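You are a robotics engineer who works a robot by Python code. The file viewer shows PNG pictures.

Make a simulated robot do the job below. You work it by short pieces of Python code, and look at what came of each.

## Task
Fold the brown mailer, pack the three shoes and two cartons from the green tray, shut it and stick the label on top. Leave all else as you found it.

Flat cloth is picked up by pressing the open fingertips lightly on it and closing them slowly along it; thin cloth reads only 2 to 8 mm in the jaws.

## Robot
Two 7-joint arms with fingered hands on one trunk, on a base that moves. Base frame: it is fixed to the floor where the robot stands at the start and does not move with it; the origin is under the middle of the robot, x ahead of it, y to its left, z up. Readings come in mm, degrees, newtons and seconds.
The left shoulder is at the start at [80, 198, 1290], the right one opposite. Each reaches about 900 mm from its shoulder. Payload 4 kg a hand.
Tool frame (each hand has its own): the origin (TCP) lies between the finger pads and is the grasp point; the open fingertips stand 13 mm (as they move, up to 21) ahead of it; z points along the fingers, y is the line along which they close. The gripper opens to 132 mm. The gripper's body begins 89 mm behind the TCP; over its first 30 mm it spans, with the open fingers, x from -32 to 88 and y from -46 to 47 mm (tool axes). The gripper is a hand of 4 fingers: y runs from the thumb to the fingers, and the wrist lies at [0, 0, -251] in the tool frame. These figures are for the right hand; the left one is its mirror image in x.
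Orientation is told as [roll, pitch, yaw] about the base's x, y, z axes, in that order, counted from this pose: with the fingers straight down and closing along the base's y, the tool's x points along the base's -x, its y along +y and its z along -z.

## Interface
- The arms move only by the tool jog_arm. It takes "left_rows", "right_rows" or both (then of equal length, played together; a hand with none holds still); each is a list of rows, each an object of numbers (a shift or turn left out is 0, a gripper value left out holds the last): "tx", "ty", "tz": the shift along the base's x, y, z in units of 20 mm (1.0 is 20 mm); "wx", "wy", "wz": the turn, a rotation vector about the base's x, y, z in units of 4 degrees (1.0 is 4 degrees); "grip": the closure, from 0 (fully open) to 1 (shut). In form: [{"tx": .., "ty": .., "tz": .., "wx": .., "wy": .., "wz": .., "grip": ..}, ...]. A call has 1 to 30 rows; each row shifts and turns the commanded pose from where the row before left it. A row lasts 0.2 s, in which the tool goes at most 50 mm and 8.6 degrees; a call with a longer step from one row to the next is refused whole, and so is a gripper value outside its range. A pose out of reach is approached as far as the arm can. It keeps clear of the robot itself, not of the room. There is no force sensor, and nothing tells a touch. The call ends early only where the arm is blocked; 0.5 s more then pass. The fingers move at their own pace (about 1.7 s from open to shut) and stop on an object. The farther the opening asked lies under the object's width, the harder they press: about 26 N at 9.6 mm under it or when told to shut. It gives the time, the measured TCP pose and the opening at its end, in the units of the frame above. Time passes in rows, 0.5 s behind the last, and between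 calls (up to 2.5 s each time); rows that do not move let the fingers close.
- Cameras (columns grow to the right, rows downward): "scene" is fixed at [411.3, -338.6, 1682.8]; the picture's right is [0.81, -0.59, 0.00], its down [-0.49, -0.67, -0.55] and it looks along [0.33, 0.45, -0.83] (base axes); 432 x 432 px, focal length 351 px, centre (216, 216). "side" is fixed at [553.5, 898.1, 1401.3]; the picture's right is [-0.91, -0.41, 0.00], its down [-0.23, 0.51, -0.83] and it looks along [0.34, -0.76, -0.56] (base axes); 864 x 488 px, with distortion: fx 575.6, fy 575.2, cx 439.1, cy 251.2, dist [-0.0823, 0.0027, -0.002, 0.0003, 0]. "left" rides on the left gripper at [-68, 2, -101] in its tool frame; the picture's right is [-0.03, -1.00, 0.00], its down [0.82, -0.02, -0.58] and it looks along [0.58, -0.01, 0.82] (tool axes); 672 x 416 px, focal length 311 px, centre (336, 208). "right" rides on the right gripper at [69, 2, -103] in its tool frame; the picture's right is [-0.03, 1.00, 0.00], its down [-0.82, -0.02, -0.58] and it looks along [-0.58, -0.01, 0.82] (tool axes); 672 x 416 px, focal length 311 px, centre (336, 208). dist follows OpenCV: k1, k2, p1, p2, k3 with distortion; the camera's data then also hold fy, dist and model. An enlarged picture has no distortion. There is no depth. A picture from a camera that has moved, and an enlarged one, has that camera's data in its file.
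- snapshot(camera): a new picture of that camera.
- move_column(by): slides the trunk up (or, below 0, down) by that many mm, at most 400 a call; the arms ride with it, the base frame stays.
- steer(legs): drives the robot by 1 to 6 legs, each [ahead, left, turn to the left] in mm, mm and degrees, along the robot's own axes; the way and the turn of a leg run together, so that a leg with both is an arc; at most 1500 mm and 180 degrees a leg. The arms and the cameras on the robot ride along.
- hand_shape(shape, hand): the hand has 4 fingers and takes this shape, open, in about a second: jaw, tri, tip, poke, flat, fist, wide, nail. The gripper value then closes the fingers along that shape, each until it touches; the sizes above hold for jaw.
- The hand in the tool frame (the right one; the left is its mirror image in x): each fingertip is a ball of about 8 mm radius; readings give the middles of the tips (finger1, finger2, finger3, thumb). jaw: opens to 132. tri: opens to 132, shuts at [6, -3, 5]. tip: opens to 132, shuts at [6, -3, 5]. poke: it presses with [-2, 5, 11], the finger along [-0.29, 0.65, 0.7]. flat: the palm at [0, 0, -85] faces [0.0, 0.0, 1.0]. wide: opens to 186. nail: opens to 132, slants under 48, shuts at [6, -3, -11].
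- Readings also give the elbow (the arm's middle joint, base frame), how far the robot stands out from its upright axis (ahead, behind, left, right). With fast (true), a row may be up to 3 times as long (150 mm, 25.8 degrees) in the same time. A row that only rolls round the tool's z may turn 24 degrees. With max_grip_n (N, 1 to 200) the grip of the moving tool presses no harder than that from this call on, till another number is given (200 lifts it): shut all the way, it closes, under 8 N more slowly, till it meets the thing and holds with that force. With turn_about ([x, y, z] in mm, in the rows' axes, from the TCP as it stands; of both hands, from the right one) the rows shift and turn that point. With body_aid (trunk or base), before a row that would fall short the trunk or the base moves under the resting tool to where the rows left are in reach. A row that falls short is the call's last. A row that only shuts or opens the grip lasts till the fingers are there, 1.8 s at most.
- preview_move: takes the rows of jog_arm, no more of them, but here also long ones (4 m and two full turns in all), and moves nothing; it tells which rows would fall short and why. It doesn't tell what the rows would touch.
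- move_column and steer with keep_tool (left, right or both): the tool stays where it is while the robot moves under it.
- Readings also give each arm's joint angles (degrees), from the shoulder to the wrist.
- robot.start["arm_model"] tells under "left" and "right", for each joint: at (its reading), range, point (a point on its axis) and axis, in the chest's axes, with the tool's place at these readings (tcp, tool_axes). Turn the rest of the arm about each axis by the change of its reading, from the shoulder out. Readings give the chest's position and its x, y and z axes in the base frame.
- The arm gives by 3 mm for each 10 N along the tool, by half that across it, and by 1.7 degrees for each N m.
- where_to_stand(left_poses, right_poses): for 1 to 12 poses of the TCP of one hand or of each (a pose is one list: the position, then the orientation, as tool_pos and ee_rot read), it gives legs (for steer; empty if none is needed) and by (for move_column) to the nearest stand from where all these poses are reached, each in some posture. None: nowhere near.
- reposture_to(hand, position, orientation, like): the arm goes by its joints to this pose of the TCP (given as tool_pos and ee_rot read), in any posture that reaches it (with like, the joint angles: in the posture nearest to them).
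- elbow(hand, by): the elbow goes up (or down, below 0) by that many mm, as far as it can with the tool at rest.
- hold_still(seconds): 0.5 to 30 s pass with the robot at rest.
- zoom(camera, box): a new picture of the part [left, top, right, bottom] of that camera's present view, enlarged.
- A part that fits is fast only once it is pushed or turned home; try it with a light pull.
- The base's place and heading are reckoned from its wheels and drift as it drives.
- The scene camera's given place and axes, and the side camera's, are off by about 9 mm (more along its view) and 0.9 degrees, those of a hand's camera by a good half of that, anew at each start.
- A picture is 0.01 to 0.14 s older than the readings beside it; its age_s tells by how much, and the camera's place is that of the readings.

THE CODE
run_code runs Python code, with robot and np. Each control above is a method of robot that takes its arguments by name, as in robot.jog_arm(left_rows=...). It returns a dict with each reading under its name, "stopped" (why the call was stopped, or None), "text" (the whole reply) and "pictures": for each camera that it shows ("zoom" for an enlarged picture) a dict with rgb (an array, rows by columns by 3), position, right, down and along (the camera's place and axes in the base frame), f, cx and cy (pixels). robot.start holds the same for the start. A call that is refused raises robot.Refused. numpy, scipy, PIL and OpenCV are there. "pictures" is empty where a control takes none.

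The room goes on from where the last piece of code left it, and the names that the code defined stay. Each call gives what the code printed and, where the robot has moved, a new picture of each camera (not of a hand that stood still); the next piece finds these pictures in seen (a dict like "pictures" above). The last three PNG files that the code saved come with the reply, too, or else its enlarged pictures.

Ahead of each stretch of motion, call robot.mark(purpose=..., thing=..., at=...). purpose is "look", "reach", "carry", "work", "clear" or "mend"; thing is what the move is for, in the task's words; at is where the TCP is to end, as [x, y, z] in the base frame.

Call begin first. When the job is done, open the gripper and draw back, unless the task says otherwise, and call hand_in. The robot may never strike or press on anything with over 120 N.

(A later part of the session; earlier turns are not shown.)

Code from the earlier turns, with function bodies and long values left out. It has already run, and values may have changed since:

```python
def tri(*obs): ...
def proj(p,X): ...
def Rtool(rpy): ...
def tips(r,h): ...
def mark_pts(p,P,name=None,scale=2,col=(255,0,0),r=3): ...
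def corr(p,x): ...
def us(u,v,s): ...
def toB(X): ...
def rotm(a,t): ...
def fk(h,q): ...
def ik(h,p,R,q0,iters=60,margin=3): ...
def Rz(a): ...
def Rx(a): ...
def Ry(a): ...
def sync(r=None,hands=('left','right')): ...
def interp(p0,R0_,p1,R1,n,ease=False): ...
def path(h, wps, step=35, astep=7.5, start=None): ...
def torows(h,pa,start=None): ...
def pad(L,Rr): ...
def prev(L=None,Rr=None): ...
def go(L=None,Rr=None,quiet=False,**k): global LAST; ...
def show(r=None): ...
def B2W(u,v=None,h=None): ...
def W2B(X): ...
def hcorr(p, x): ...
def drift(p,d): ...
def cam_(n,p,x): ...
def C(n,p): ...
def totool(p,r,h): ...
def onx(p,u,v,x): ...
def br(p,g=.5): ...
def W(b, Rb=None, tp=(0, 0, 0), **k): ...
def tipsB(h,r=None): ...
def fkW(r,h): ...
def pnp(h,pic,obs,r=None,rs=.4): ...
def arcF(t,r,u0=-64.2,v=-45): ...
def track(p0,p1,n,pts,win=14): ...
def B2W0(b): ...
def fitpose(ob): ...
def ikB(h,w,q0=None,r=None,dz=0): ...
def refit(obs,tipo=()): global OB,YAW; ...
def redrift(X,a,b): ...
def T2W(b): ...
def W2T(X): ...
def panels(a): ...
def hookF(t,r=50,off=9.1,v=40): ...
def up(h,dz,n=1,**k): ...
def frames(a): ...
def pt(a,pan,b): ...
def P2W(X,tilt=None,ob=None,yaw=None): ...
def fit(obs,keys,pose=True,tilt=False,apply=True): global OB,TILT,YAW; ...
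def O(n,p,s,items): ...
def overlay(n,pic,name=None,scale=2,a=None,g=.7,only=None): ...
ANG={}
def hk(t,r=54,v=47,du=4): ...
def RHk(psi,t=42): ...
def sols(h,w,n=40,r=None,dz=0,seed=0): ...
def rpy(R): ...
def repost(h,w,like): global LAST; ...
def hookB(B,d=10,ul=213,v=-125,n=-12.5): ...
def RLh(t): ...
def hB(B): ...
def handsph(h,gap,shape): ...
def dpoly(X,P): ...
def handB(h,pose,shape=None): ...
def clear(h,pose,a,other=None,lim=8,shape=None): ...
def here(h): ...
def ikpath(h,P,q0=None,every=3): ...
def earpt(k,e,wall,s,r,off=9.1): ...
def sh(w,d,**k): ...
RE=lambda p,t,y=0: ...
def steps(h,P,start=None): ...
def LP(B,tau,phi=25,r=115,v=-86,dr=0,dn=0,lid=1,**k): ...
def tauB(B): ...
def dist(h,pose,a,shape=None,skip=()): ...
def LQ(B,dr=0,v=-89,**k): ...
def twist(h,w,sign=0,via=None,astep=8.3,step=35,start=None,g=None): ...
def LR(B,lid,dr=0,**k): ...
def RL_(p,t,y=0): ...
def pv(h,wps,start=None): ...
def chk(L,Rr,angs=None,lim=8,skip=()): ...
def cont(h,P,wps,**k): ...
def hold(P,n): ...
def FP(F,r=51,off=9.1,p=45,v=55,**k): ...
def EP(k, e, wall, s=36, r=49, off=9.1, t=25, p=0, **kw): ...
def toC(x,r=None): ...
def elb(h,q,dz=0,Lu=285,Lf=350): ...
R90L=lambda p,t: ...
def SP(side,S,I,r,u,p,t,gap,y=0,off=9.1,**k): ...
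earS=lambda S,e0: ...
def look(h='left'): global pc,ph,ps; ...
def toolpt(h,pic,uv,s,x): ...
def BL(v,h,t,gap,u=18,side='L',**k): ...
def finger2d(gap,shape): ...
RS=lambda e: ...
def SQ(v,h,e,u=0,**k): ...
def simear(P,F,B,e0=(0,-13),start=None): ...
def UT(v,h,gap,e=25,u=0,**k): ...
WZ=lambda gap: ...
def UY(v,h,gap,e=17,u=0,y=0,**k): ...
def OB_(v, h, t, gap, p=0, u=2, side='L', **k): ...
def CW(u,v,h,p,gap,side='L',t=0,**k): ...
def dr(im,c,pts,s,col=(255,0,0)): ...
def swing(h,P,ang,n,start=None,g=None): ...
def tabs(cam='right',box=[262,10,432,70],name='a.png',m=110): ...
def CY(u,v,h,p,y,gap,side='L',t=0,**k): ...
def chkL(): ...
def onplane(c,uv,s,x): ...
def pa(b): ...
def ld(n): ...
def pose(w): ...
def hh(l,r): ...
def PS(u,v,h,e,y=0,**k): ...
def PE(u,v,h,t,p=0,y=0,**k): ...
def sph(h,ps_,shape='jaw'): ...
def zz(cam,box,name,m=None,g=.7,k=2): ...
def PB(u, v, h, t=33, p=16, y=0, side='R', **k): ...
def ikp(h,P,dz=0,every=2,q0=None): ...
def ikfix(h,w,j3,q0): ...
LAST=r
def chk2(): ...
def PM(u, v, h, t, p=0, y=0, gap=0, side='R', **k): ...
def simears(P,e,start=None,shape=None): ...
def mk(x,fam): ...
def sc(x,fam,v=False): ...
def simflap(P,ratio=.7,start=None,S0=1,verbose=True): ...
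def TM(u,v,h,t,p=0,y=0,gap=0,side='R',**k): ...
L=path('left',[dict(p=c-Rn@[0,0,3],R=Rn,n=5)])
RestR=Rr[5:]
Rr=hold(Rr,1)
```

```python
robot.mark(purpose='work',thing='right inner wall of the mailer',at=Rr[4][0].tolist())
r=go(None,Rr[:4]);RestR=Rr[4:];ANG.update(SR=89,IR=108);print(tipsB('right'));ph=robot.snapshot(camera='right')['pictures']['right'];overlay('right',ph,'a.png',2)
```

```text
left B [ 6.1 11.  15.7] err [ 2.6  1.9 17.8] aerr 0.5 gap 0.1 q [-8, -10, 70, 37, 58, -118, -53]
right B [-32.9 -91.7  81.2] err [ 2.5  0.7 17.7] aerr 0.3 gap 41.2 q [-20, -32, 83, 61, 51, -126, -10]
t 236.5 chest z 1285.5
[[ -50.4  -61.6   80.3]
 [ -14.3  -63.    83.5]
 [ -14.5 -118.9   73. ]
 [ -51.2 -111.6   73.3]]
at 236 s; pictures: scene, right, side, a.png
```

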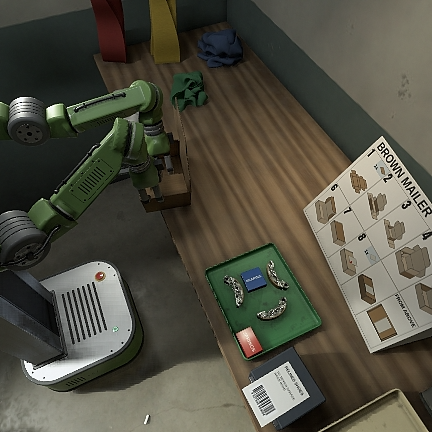

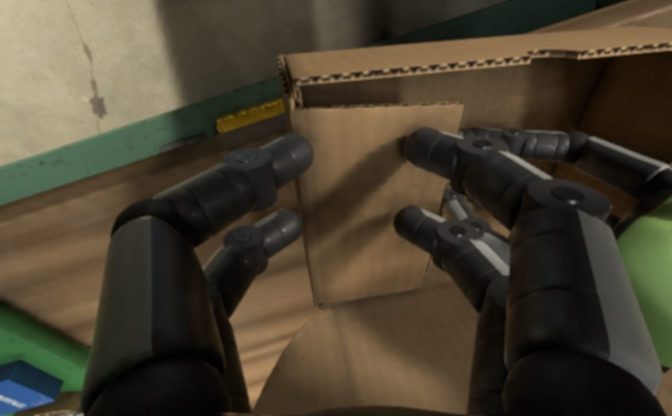

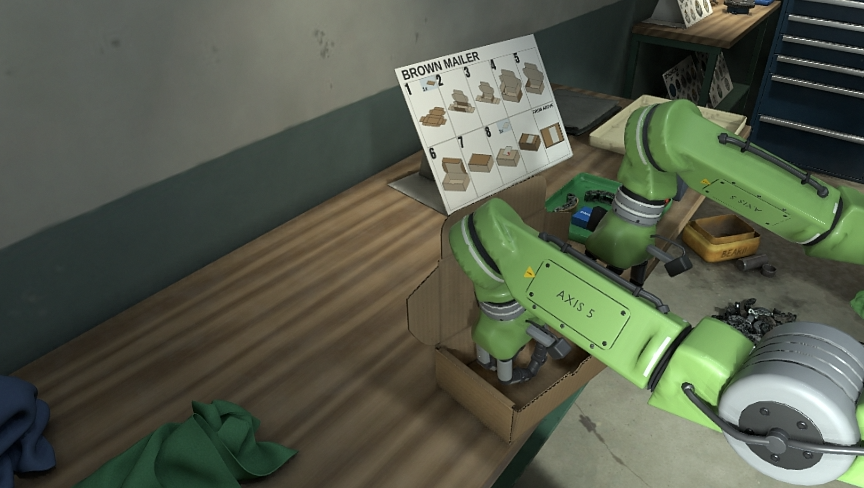

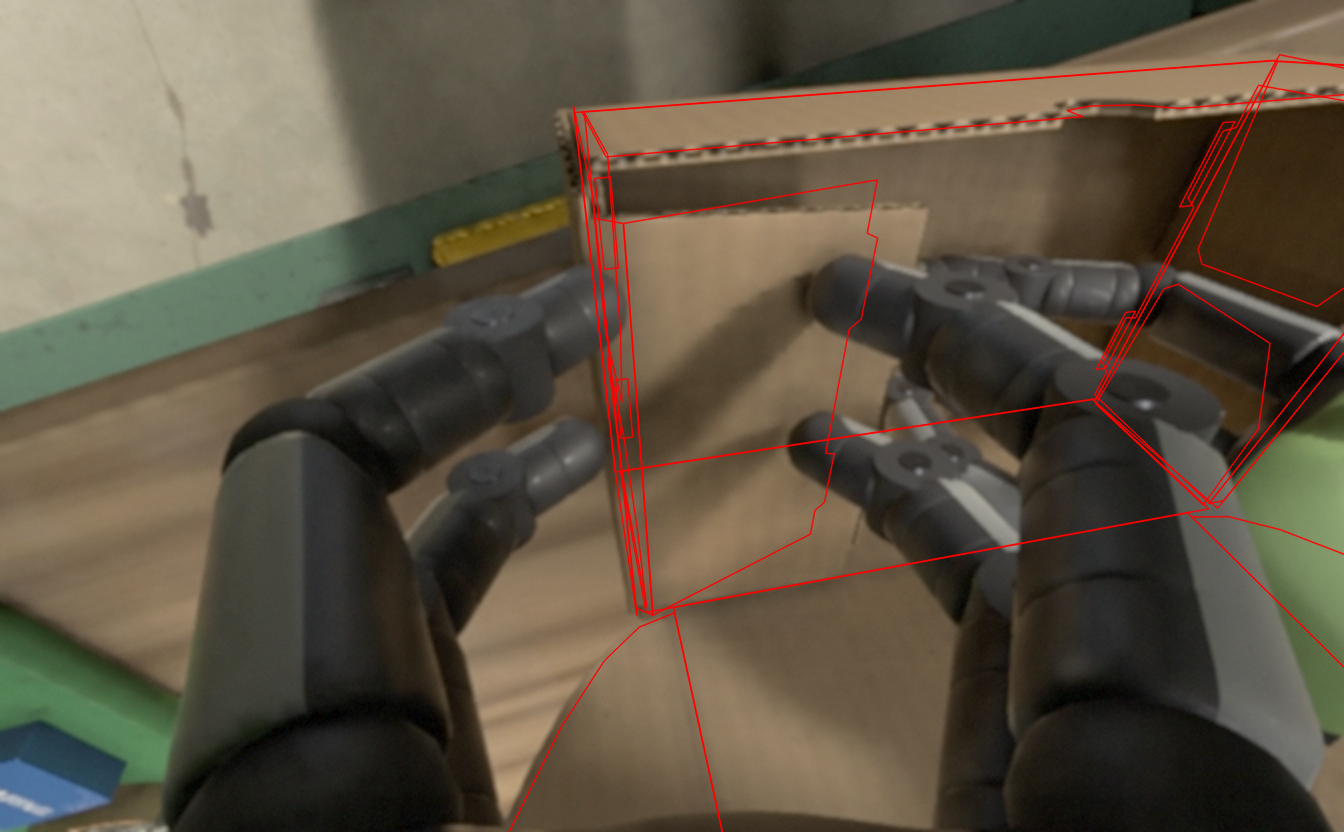

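```python
Rr=path('right',[PM(-35,-60,75,-2,5,gap=50,n=2),PM(-35,-61,69,2,5,gap=50,n=1),PM(-35,-63,57,9,6,gap=45,n=2)])
robot.mark(purpose='mend',thing='right inner wall of the mailer',at=Rr[-1][0].tolist())
steps('right',Rr);chk(None,Rr,lim=5,skip=('R e','R IR','R s','R S'))
r=go(None,Rr);ANG.update(SR=89,IR=118);print(tipsB('right'));ph=robot.snapshot(camera='right')['pictures']['right'];overlay('right',ph,'a.png',2)
```

```text
right 5 rows, max step 9 mm (row 1), 6.5 deg (row 1)
left B [ 6.4 10.9 15.5] err [ 2.8  1.8 17.6] aerr 0.3 gap 0.1 q [-8, -10, 70, 37, 58, -118, -52]
right B [-32.1 -93.4  59.9] err [ 2.8 -0.8  2.7] aerr 0.3 gap 40.6 q [-21, -32, 80, 62, 47, -123, -12]
t 238.0 chest z 1286.3
[[ -50.1  -70.1   59.9]
 [ -14.8  -75.2   63.3]
 [ -14.1 -116.1   54.8]
 [ -49.3 -118.7   50.7]]
at 239 s; pictures: scene, right, side, a.png
```

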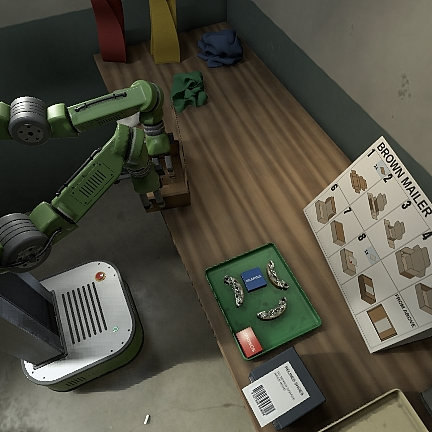

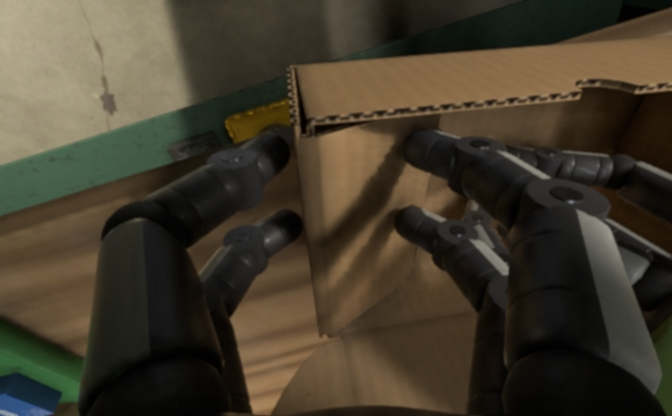

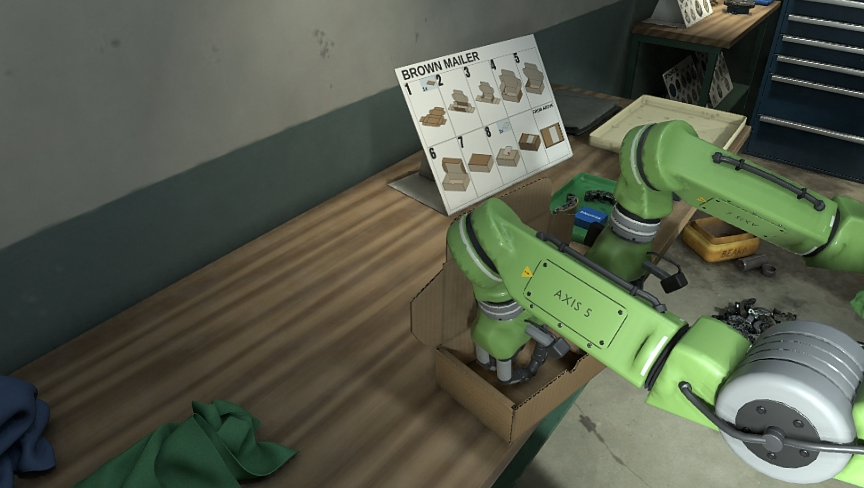

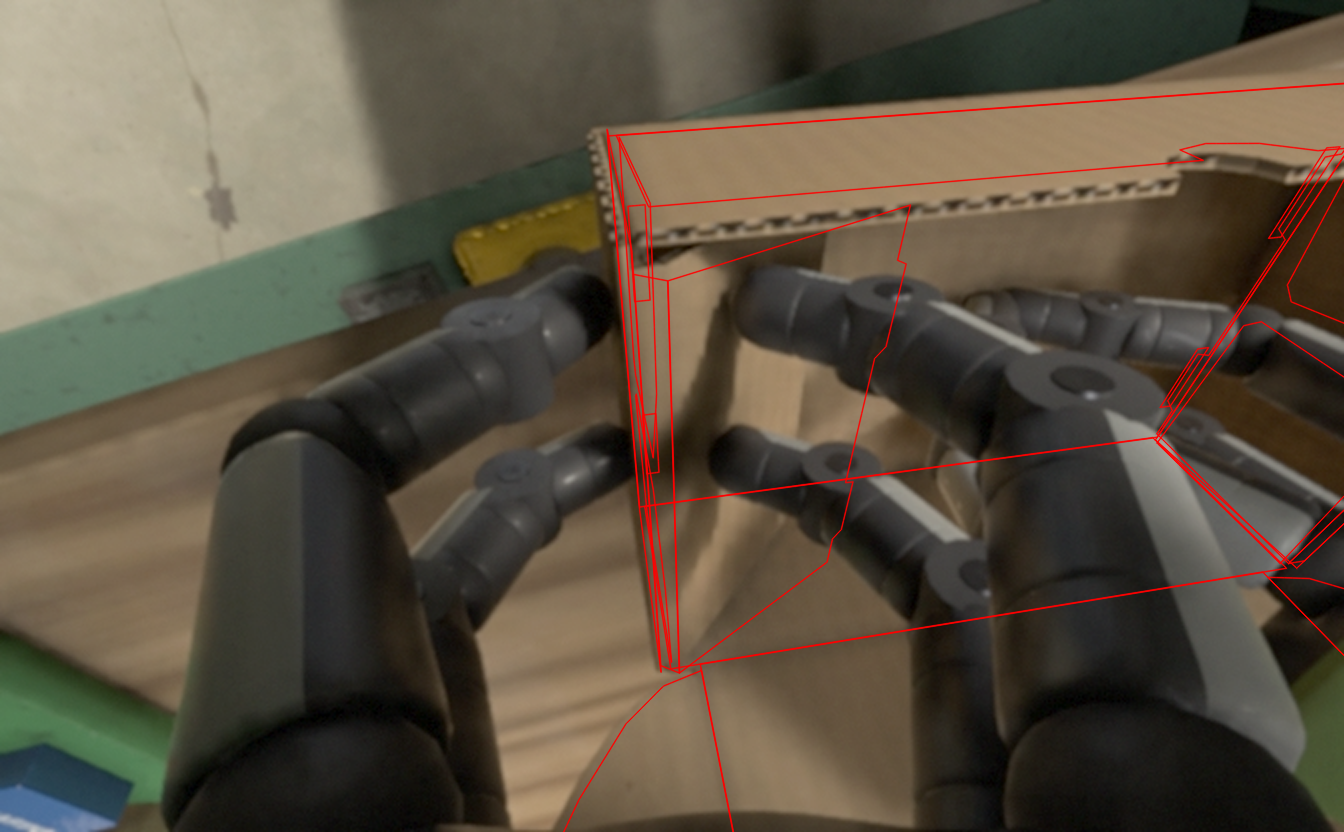

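```python
Rr=path('right',[PM(-35,-71,42,13,7,gap=32,n=2),PM(-35,-81,30,15,7,-2,gap=21,n=2),CY(-35,103.5,20,7,-3,0,side='R',t=15,n=3)]);Rr=hold(Rr,1)
robot.mark(purpose='work',thing='right inner wall of the mailer',at=Rr[-1][0].tolist())
r=go(None,Rr,max_grip_n=200);ANG.update(SR=90,IR=180,F=88,B=89,eFR=90,eBR=90);look('right');zz('left',[0,0,260,300],'a.png',k=2,m=70);
```

```text
left B [ 6.3 10.8 15.6] err [ 2.7  1.7 17.7] aerr 0.3 gap 0.1 q [-8, -10, 70, 37, 58, -118, -52]
right B [ -31.5 -103.7   30.2] err [ 3.7 -1.1  7.3] aerr 0.7 gap 26.5 q [-17, -36, 74, 68, 46, -112, -20]
t 241.2 chest z 1285.9
[[ -48.5  -85.    29.2]
 [ -12.6  -86.9   34.7]
 [ -13.  -118.1   25.5]
 [ -48.8 -118.8   21.1]]
at 241 s; pictures: scene, right, side, b.png, c.png, a.png
```

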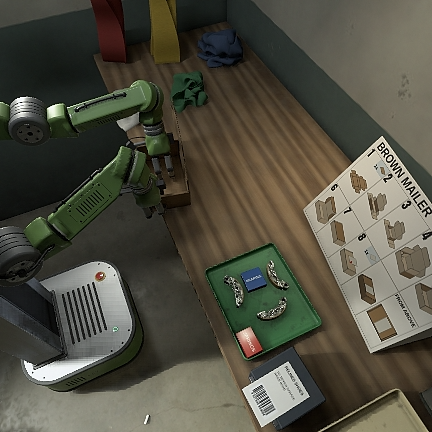

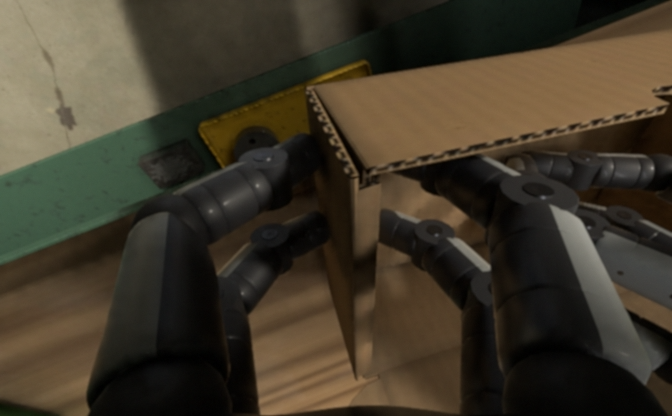

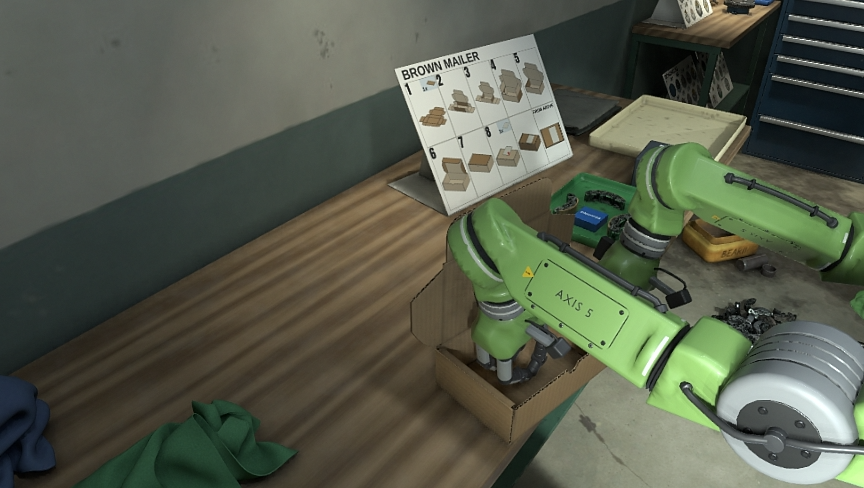

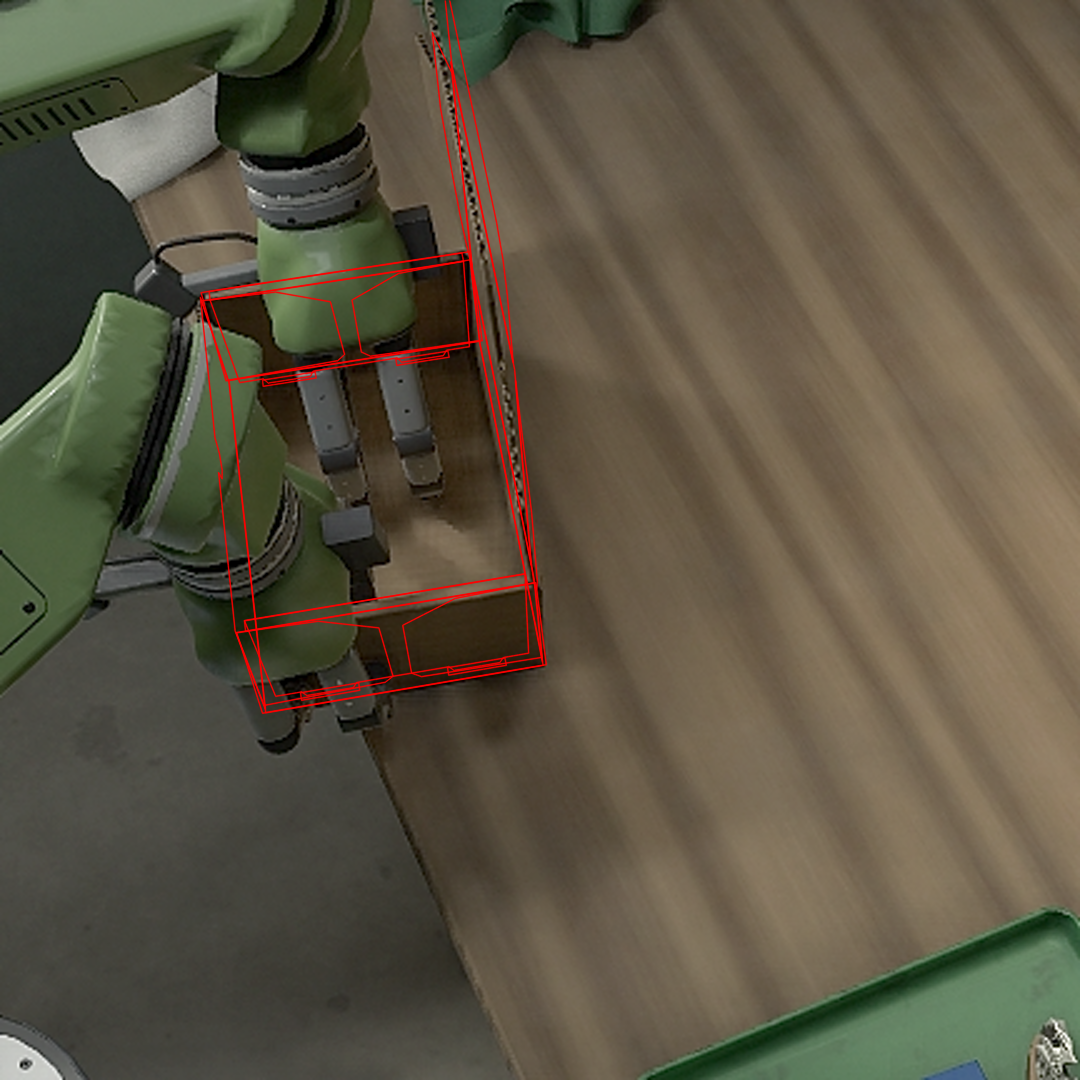

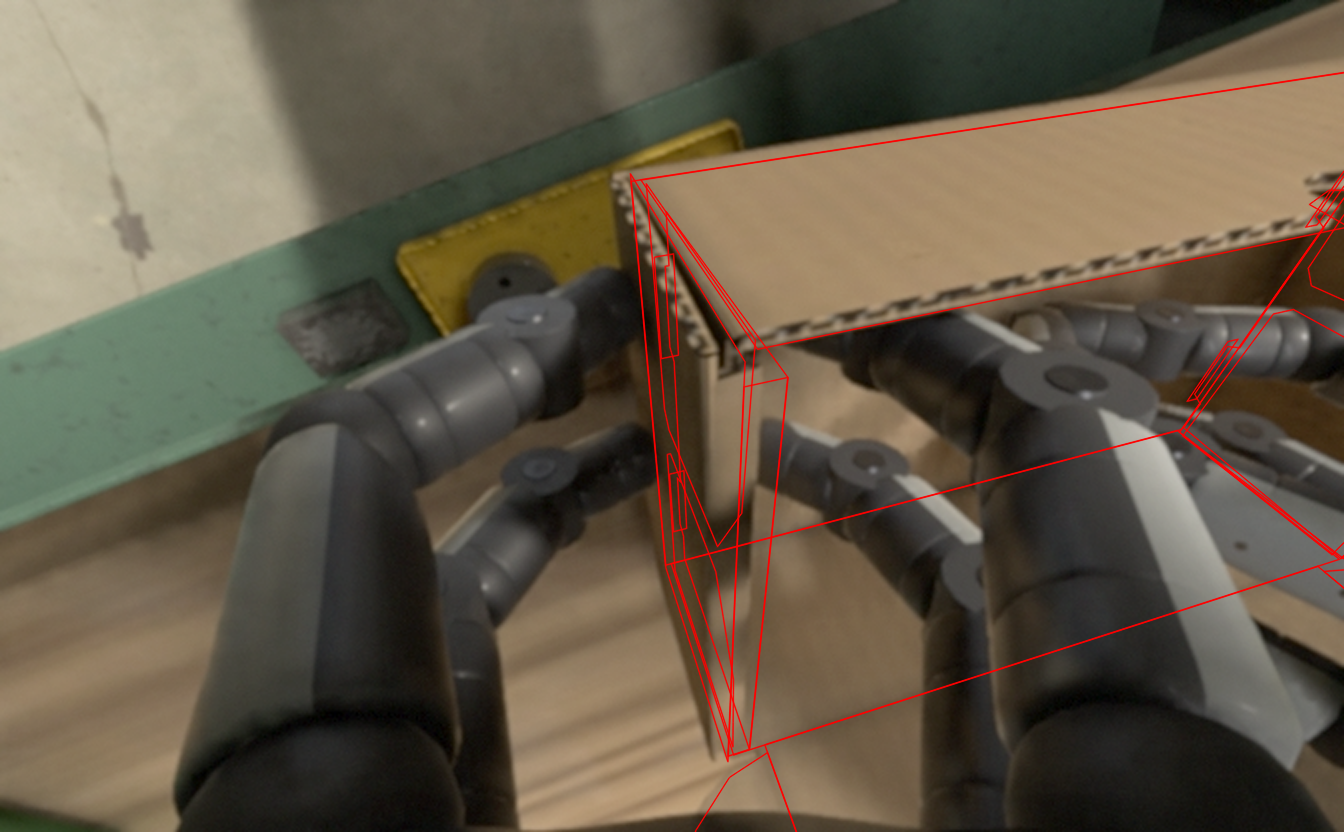

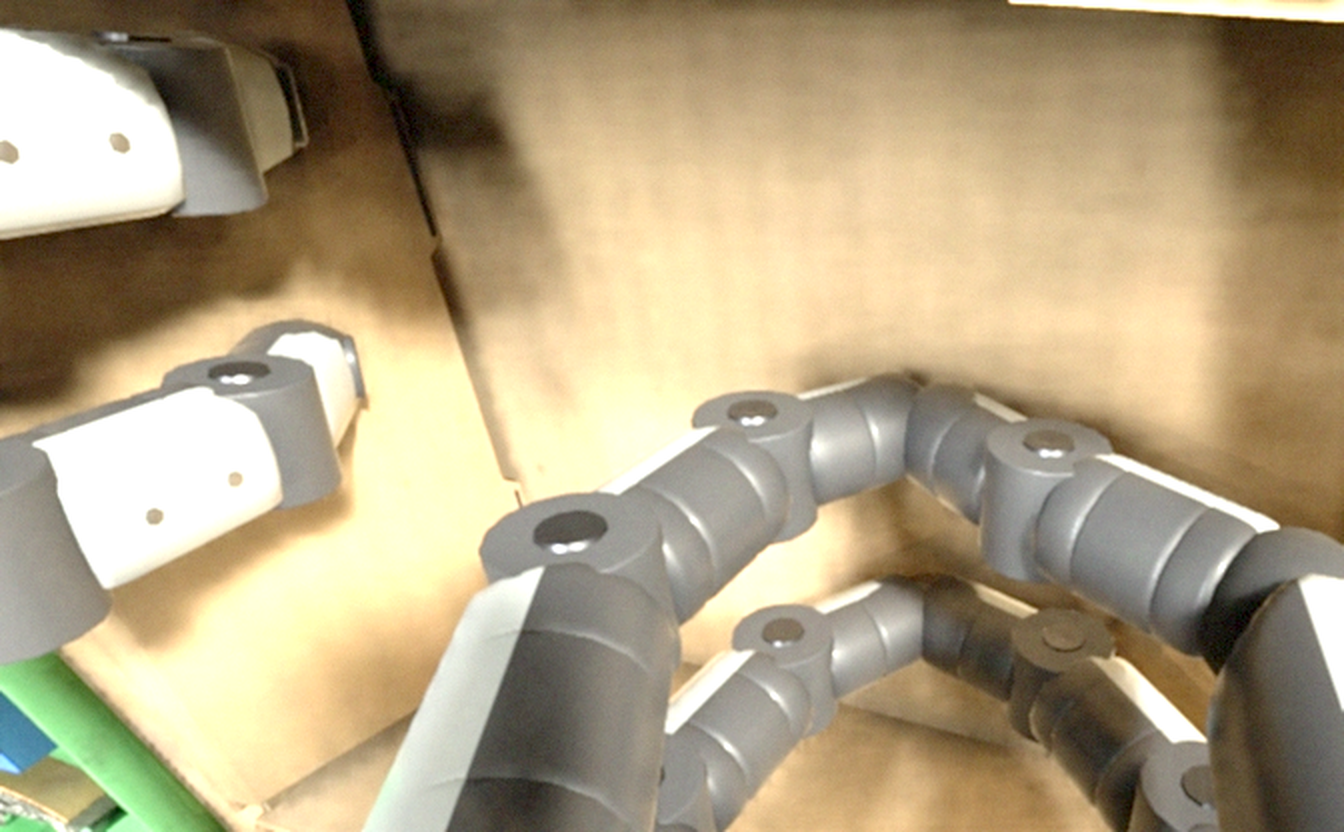

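```python
pz=zz('right',[315,150,427,220],'a.png',k=1.5);zz('left',[40,0,152,150],'b.png',k=2,m=60);zz('side',[500,270,620,370],'c.png',k=1.3)
c=C('right',pz);f=lambda b:proj(c,B2W(b))[0]*1.5;o=np.array([-63,-104,64.]);print(W2B(c['position']),f(o));[print(d,f(o+d)-f(o)) for d in np.eye(3)];print(r['right_fingertips'])
```

```text
[-114.3 -129.9  121.8] [591.9 352.3]
[1. 0. 0.] [-1.8 26.5]
[0. 1. 0.] [32.2 -7. ]
[0. 0. 1.] [12.9 20.8]
[[17.8, 17.6, 3.6], [-18.6, 17.6, 2.6], [-18.4, -15.0, 3.1], [17.6, -17.2, 2.4]]
at 241 s; pictures: a.png, b.png, c.png
```

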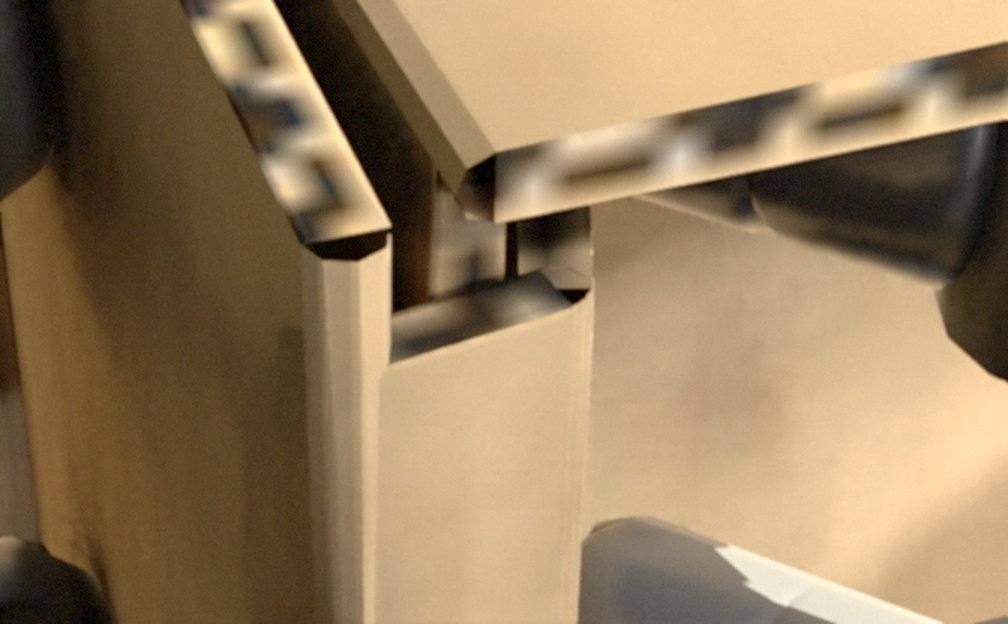

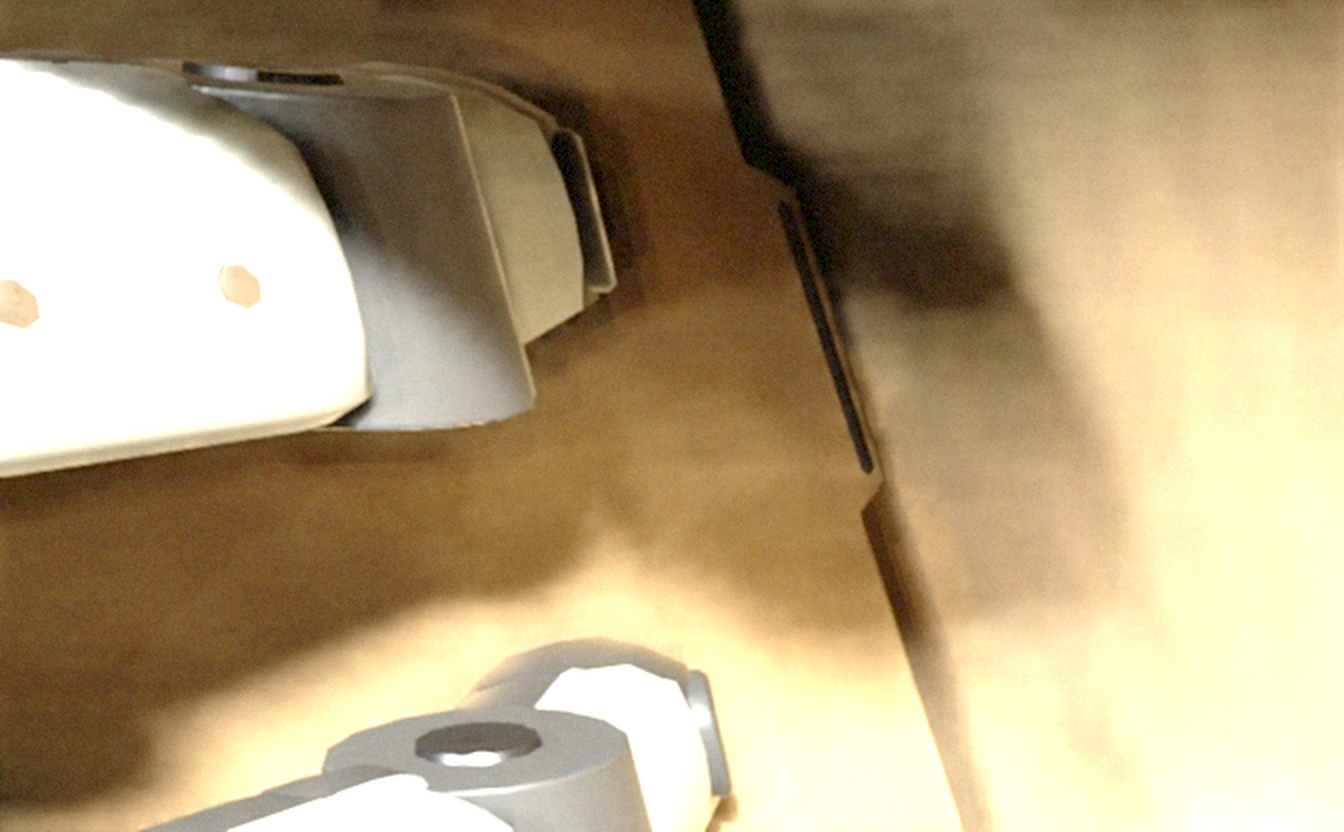

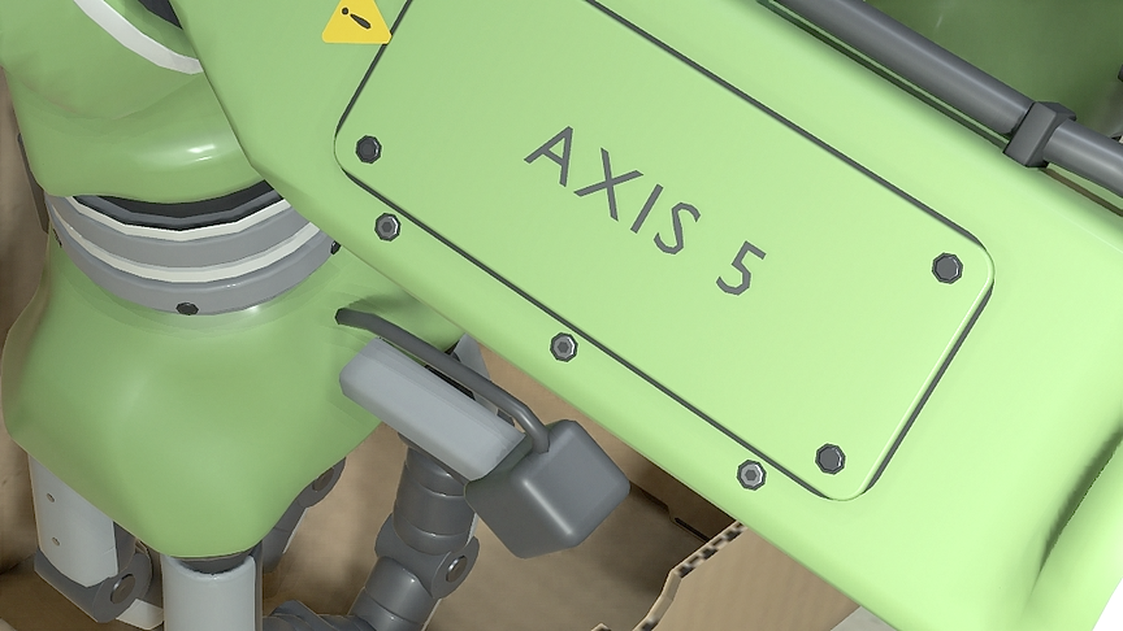

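```python
Rr=path('right',[CY(-35,102,34,7,-3,0,side='R',t=15,n=3)]);Rr=hold(Rr,2)
robot.mark(purpose='work',thing='right inner wall of the mailer',at=Rr[-1][0].tolist())
def chkR():
    print(tipsB('right'),LAST['chest axes'][0]);zz('right',[310,145,422,215],'a.png',k=1.5);zz('left',[40,0,152,150],'b.png',k=2,m=60)
r=go(None,Rr);chkR()
```

```text
left B [ 6.4 10.9 15.4] err [ 2.8  1.7 17.5] aerr 0.6 gap 0.1 q [-8, -10, 70, 37, 58, -118, -52]
right B [ -33.5 -105.5   31.4] err [ 0.6 -3.3 -5.5] aerr 0.8 gap 18.3 q [-17, -36, 75, 68, 46, -114, -19]
t 242.5 chest z 1285.2
[[ -51.3  -97.4   30.3]
 [ -14.5  -97.5   34.6]
 [ -15.2 -115.2   28. ]
 [ -51.4 -116.1   23.4]] [0.9776, -0.2107, 0.0006]
at 242 s; pictures: scene, right, side, a.png, b.png
```

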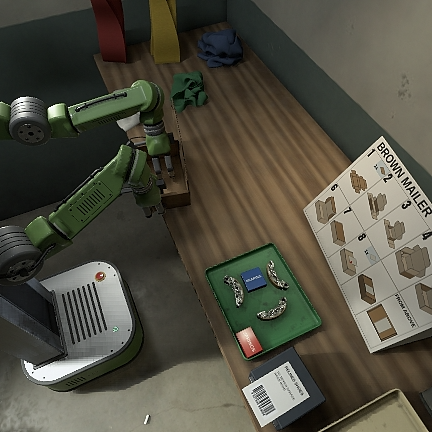

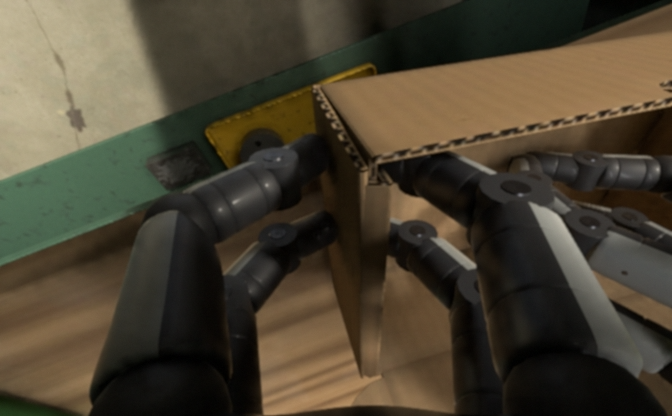

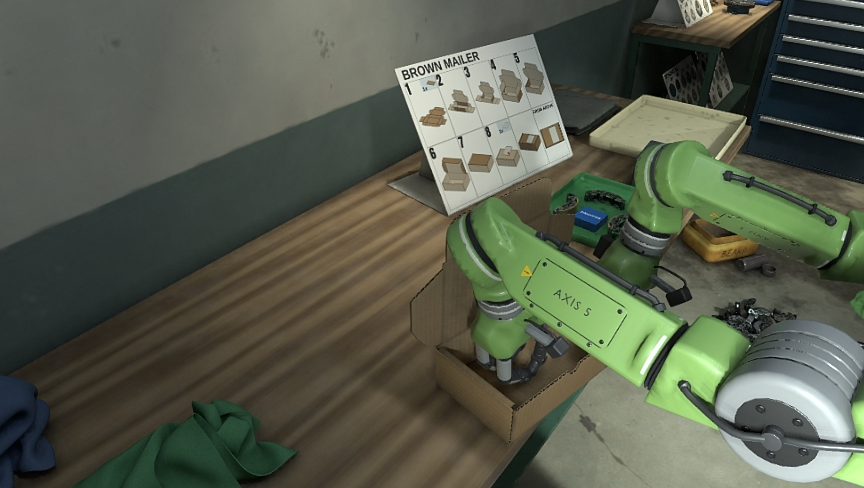

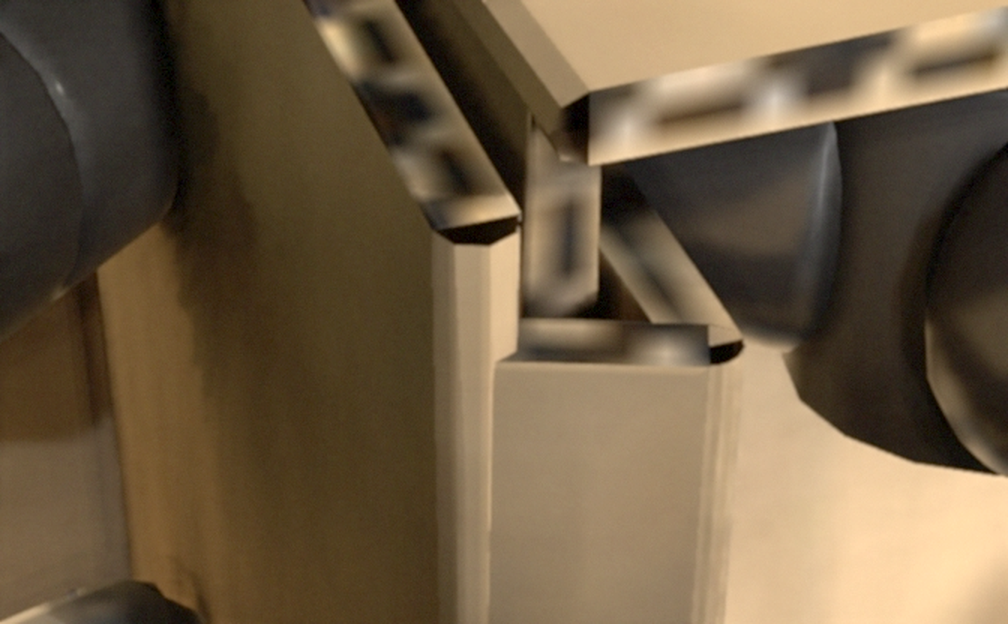

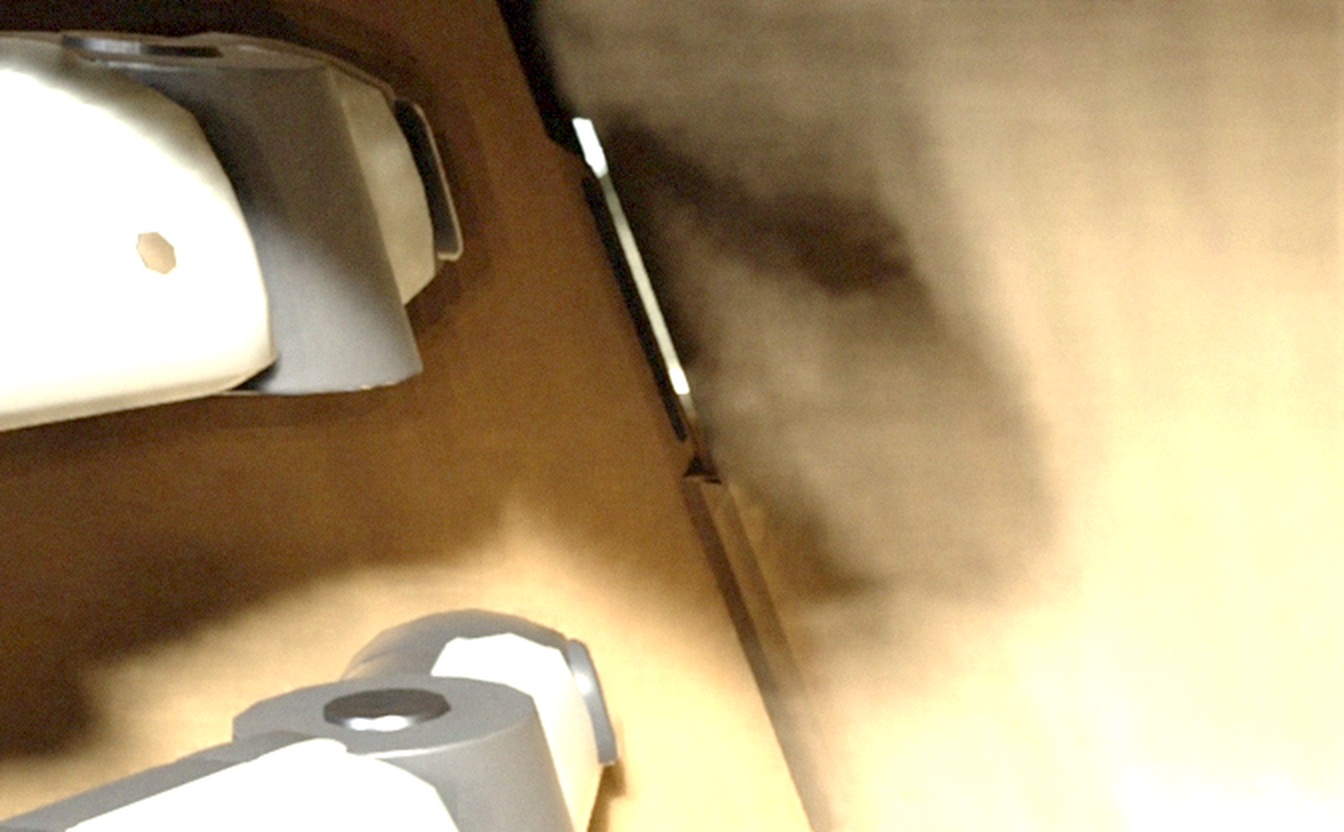

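```python
Rr=path('right',[CY(-35,102,8,7,-3,0,side='R',t=15,n=5)]);Rr=hold(Rr,1)
robot.mark(purpose='work',thing='right inner wall of the mailer',at=Rr[-1][0].tolist())
r=go(None,Rr);chkR()
```

```text
left B [ 5.3  9.9 16.5] err [ 1.4  1.3 18.6] aerr 0.7 gap 0.1 q [-8, -10, 70, 38, 58, -118, -53]
right B [ -31.6 -105.7   27.5] err [ 2.2 -4.3 16.6] aerr 0.8 gap 20.0 q [-17, -36, 74, 68, 45, -111, -21]
t 243.7 chest z 1287.2
[[ -49.1  -97.    26.5]
 [ -13.8  -96.9   31.3]
 [ -13.6 -116.    26.3]
 [ -49.4 -116.2   19.9]] [0.9775, -0.2109, 0.0053]
at 244 s; pictures: scene, right, side, a.png, b.png
```

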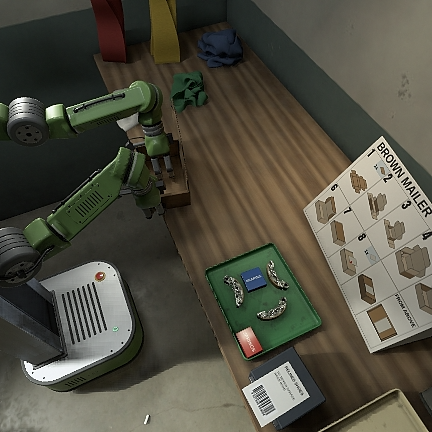

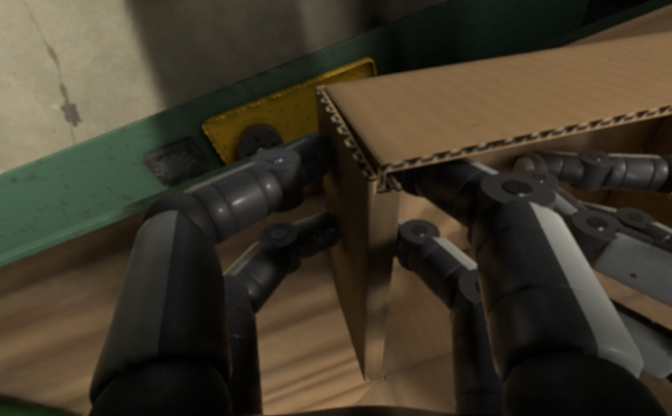

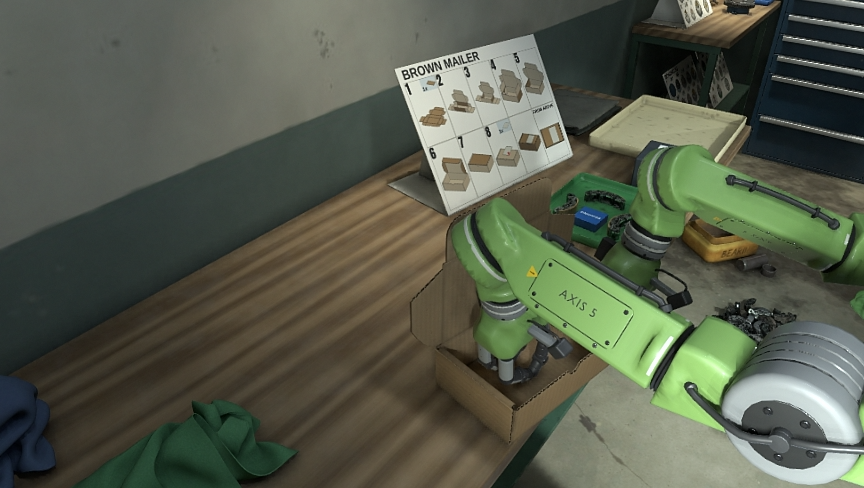

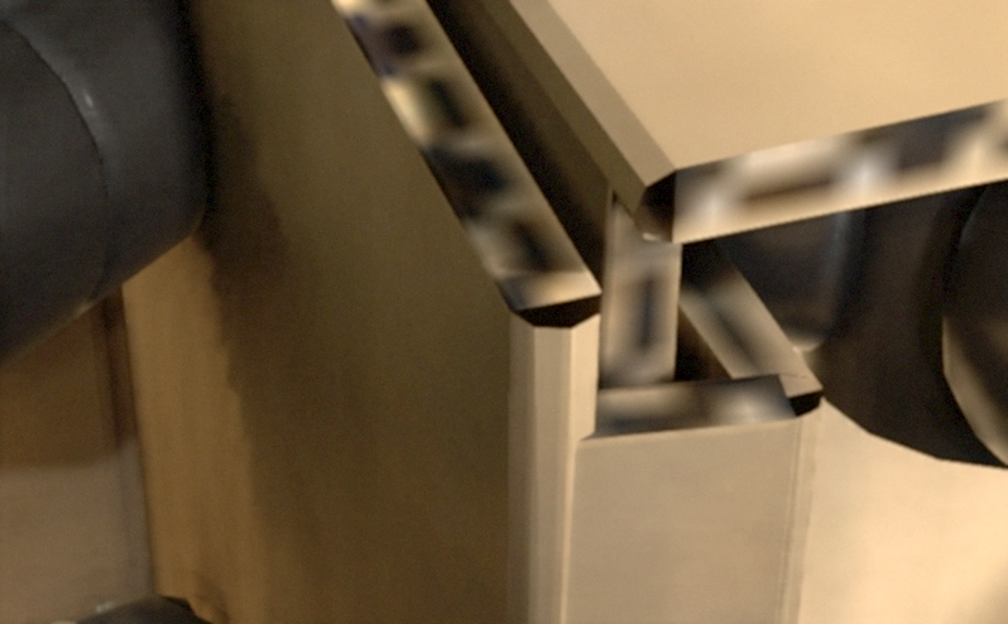

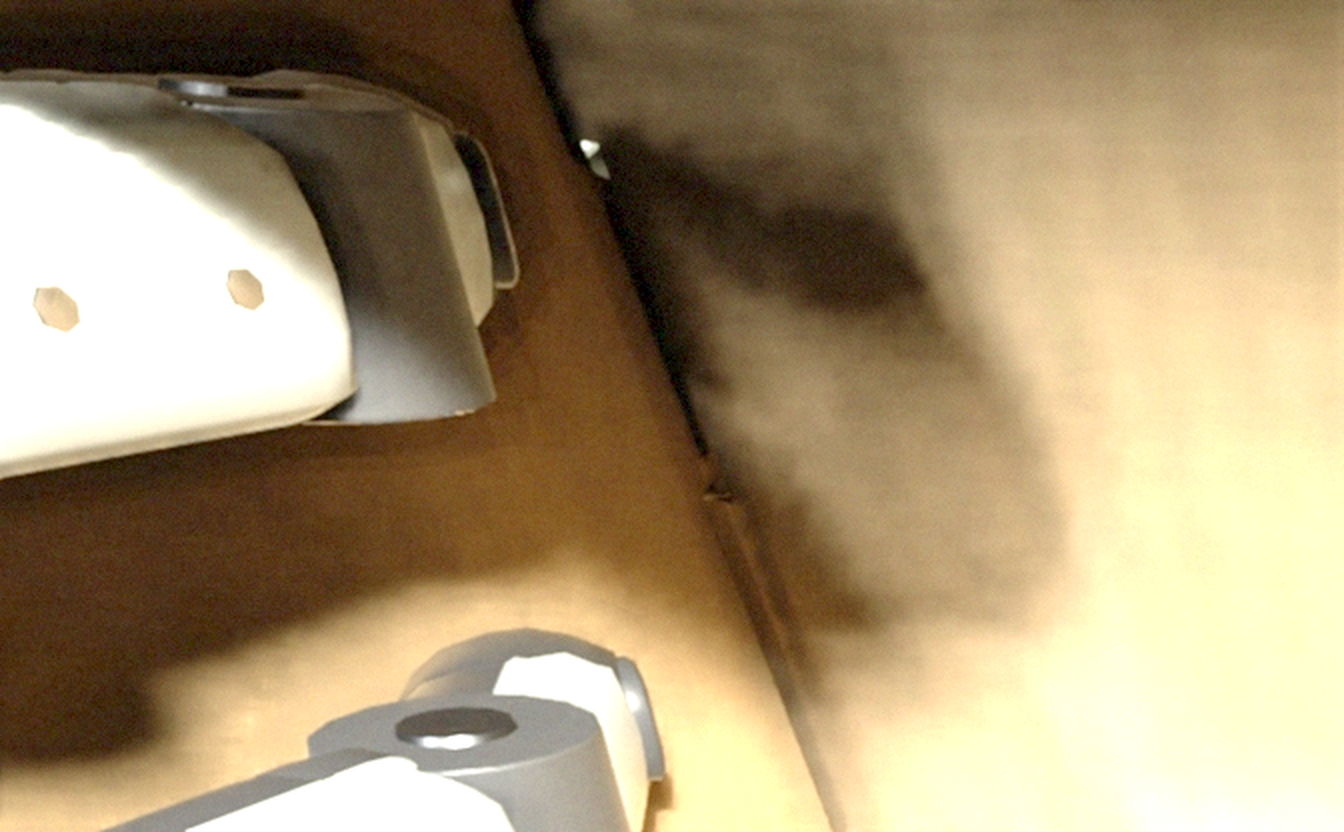

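```python
Rr=path('right',[CY(-35,102,7,7,-3,0,side='R',t=3,n=4)]);Rr=hold(Rr,1)
L=path('left',[up('left',9,n=2)])
robot.mark(purpose='work',thing='right inner wall of the mailer',at=Rr[-1][0].tolist())
r=go(L,Rr);chkR();zz('right',[300,140,420,230],'c.png',k=1.5);
```

```text
left B [ 4.2  7.7 15.7] err [-0.6 -0.2  8.8] aerr 0.5 gap 0.1 q [-8, -11, 71, 38, 58, -118, -52]
right B [ -31.4 -102.8   24.5] err [ 3.3 -2.3 14.5] aerr 0.8 gap 21.6 q [-24, -30, 76, 59, 38, -120, -10]
t 244.8 chest z 1285.6
[[ -49.4  -95.9   23.1]
 [ -12.6  -95.4   26.7]
 [ -14.2 -115.1   25.4]
 [ -50.  -114.4   19.7]] [0.9775, -0.2108, 0.0038]
at 245 s; pictures: scene, right, side, a.png, b.png, c.png
```

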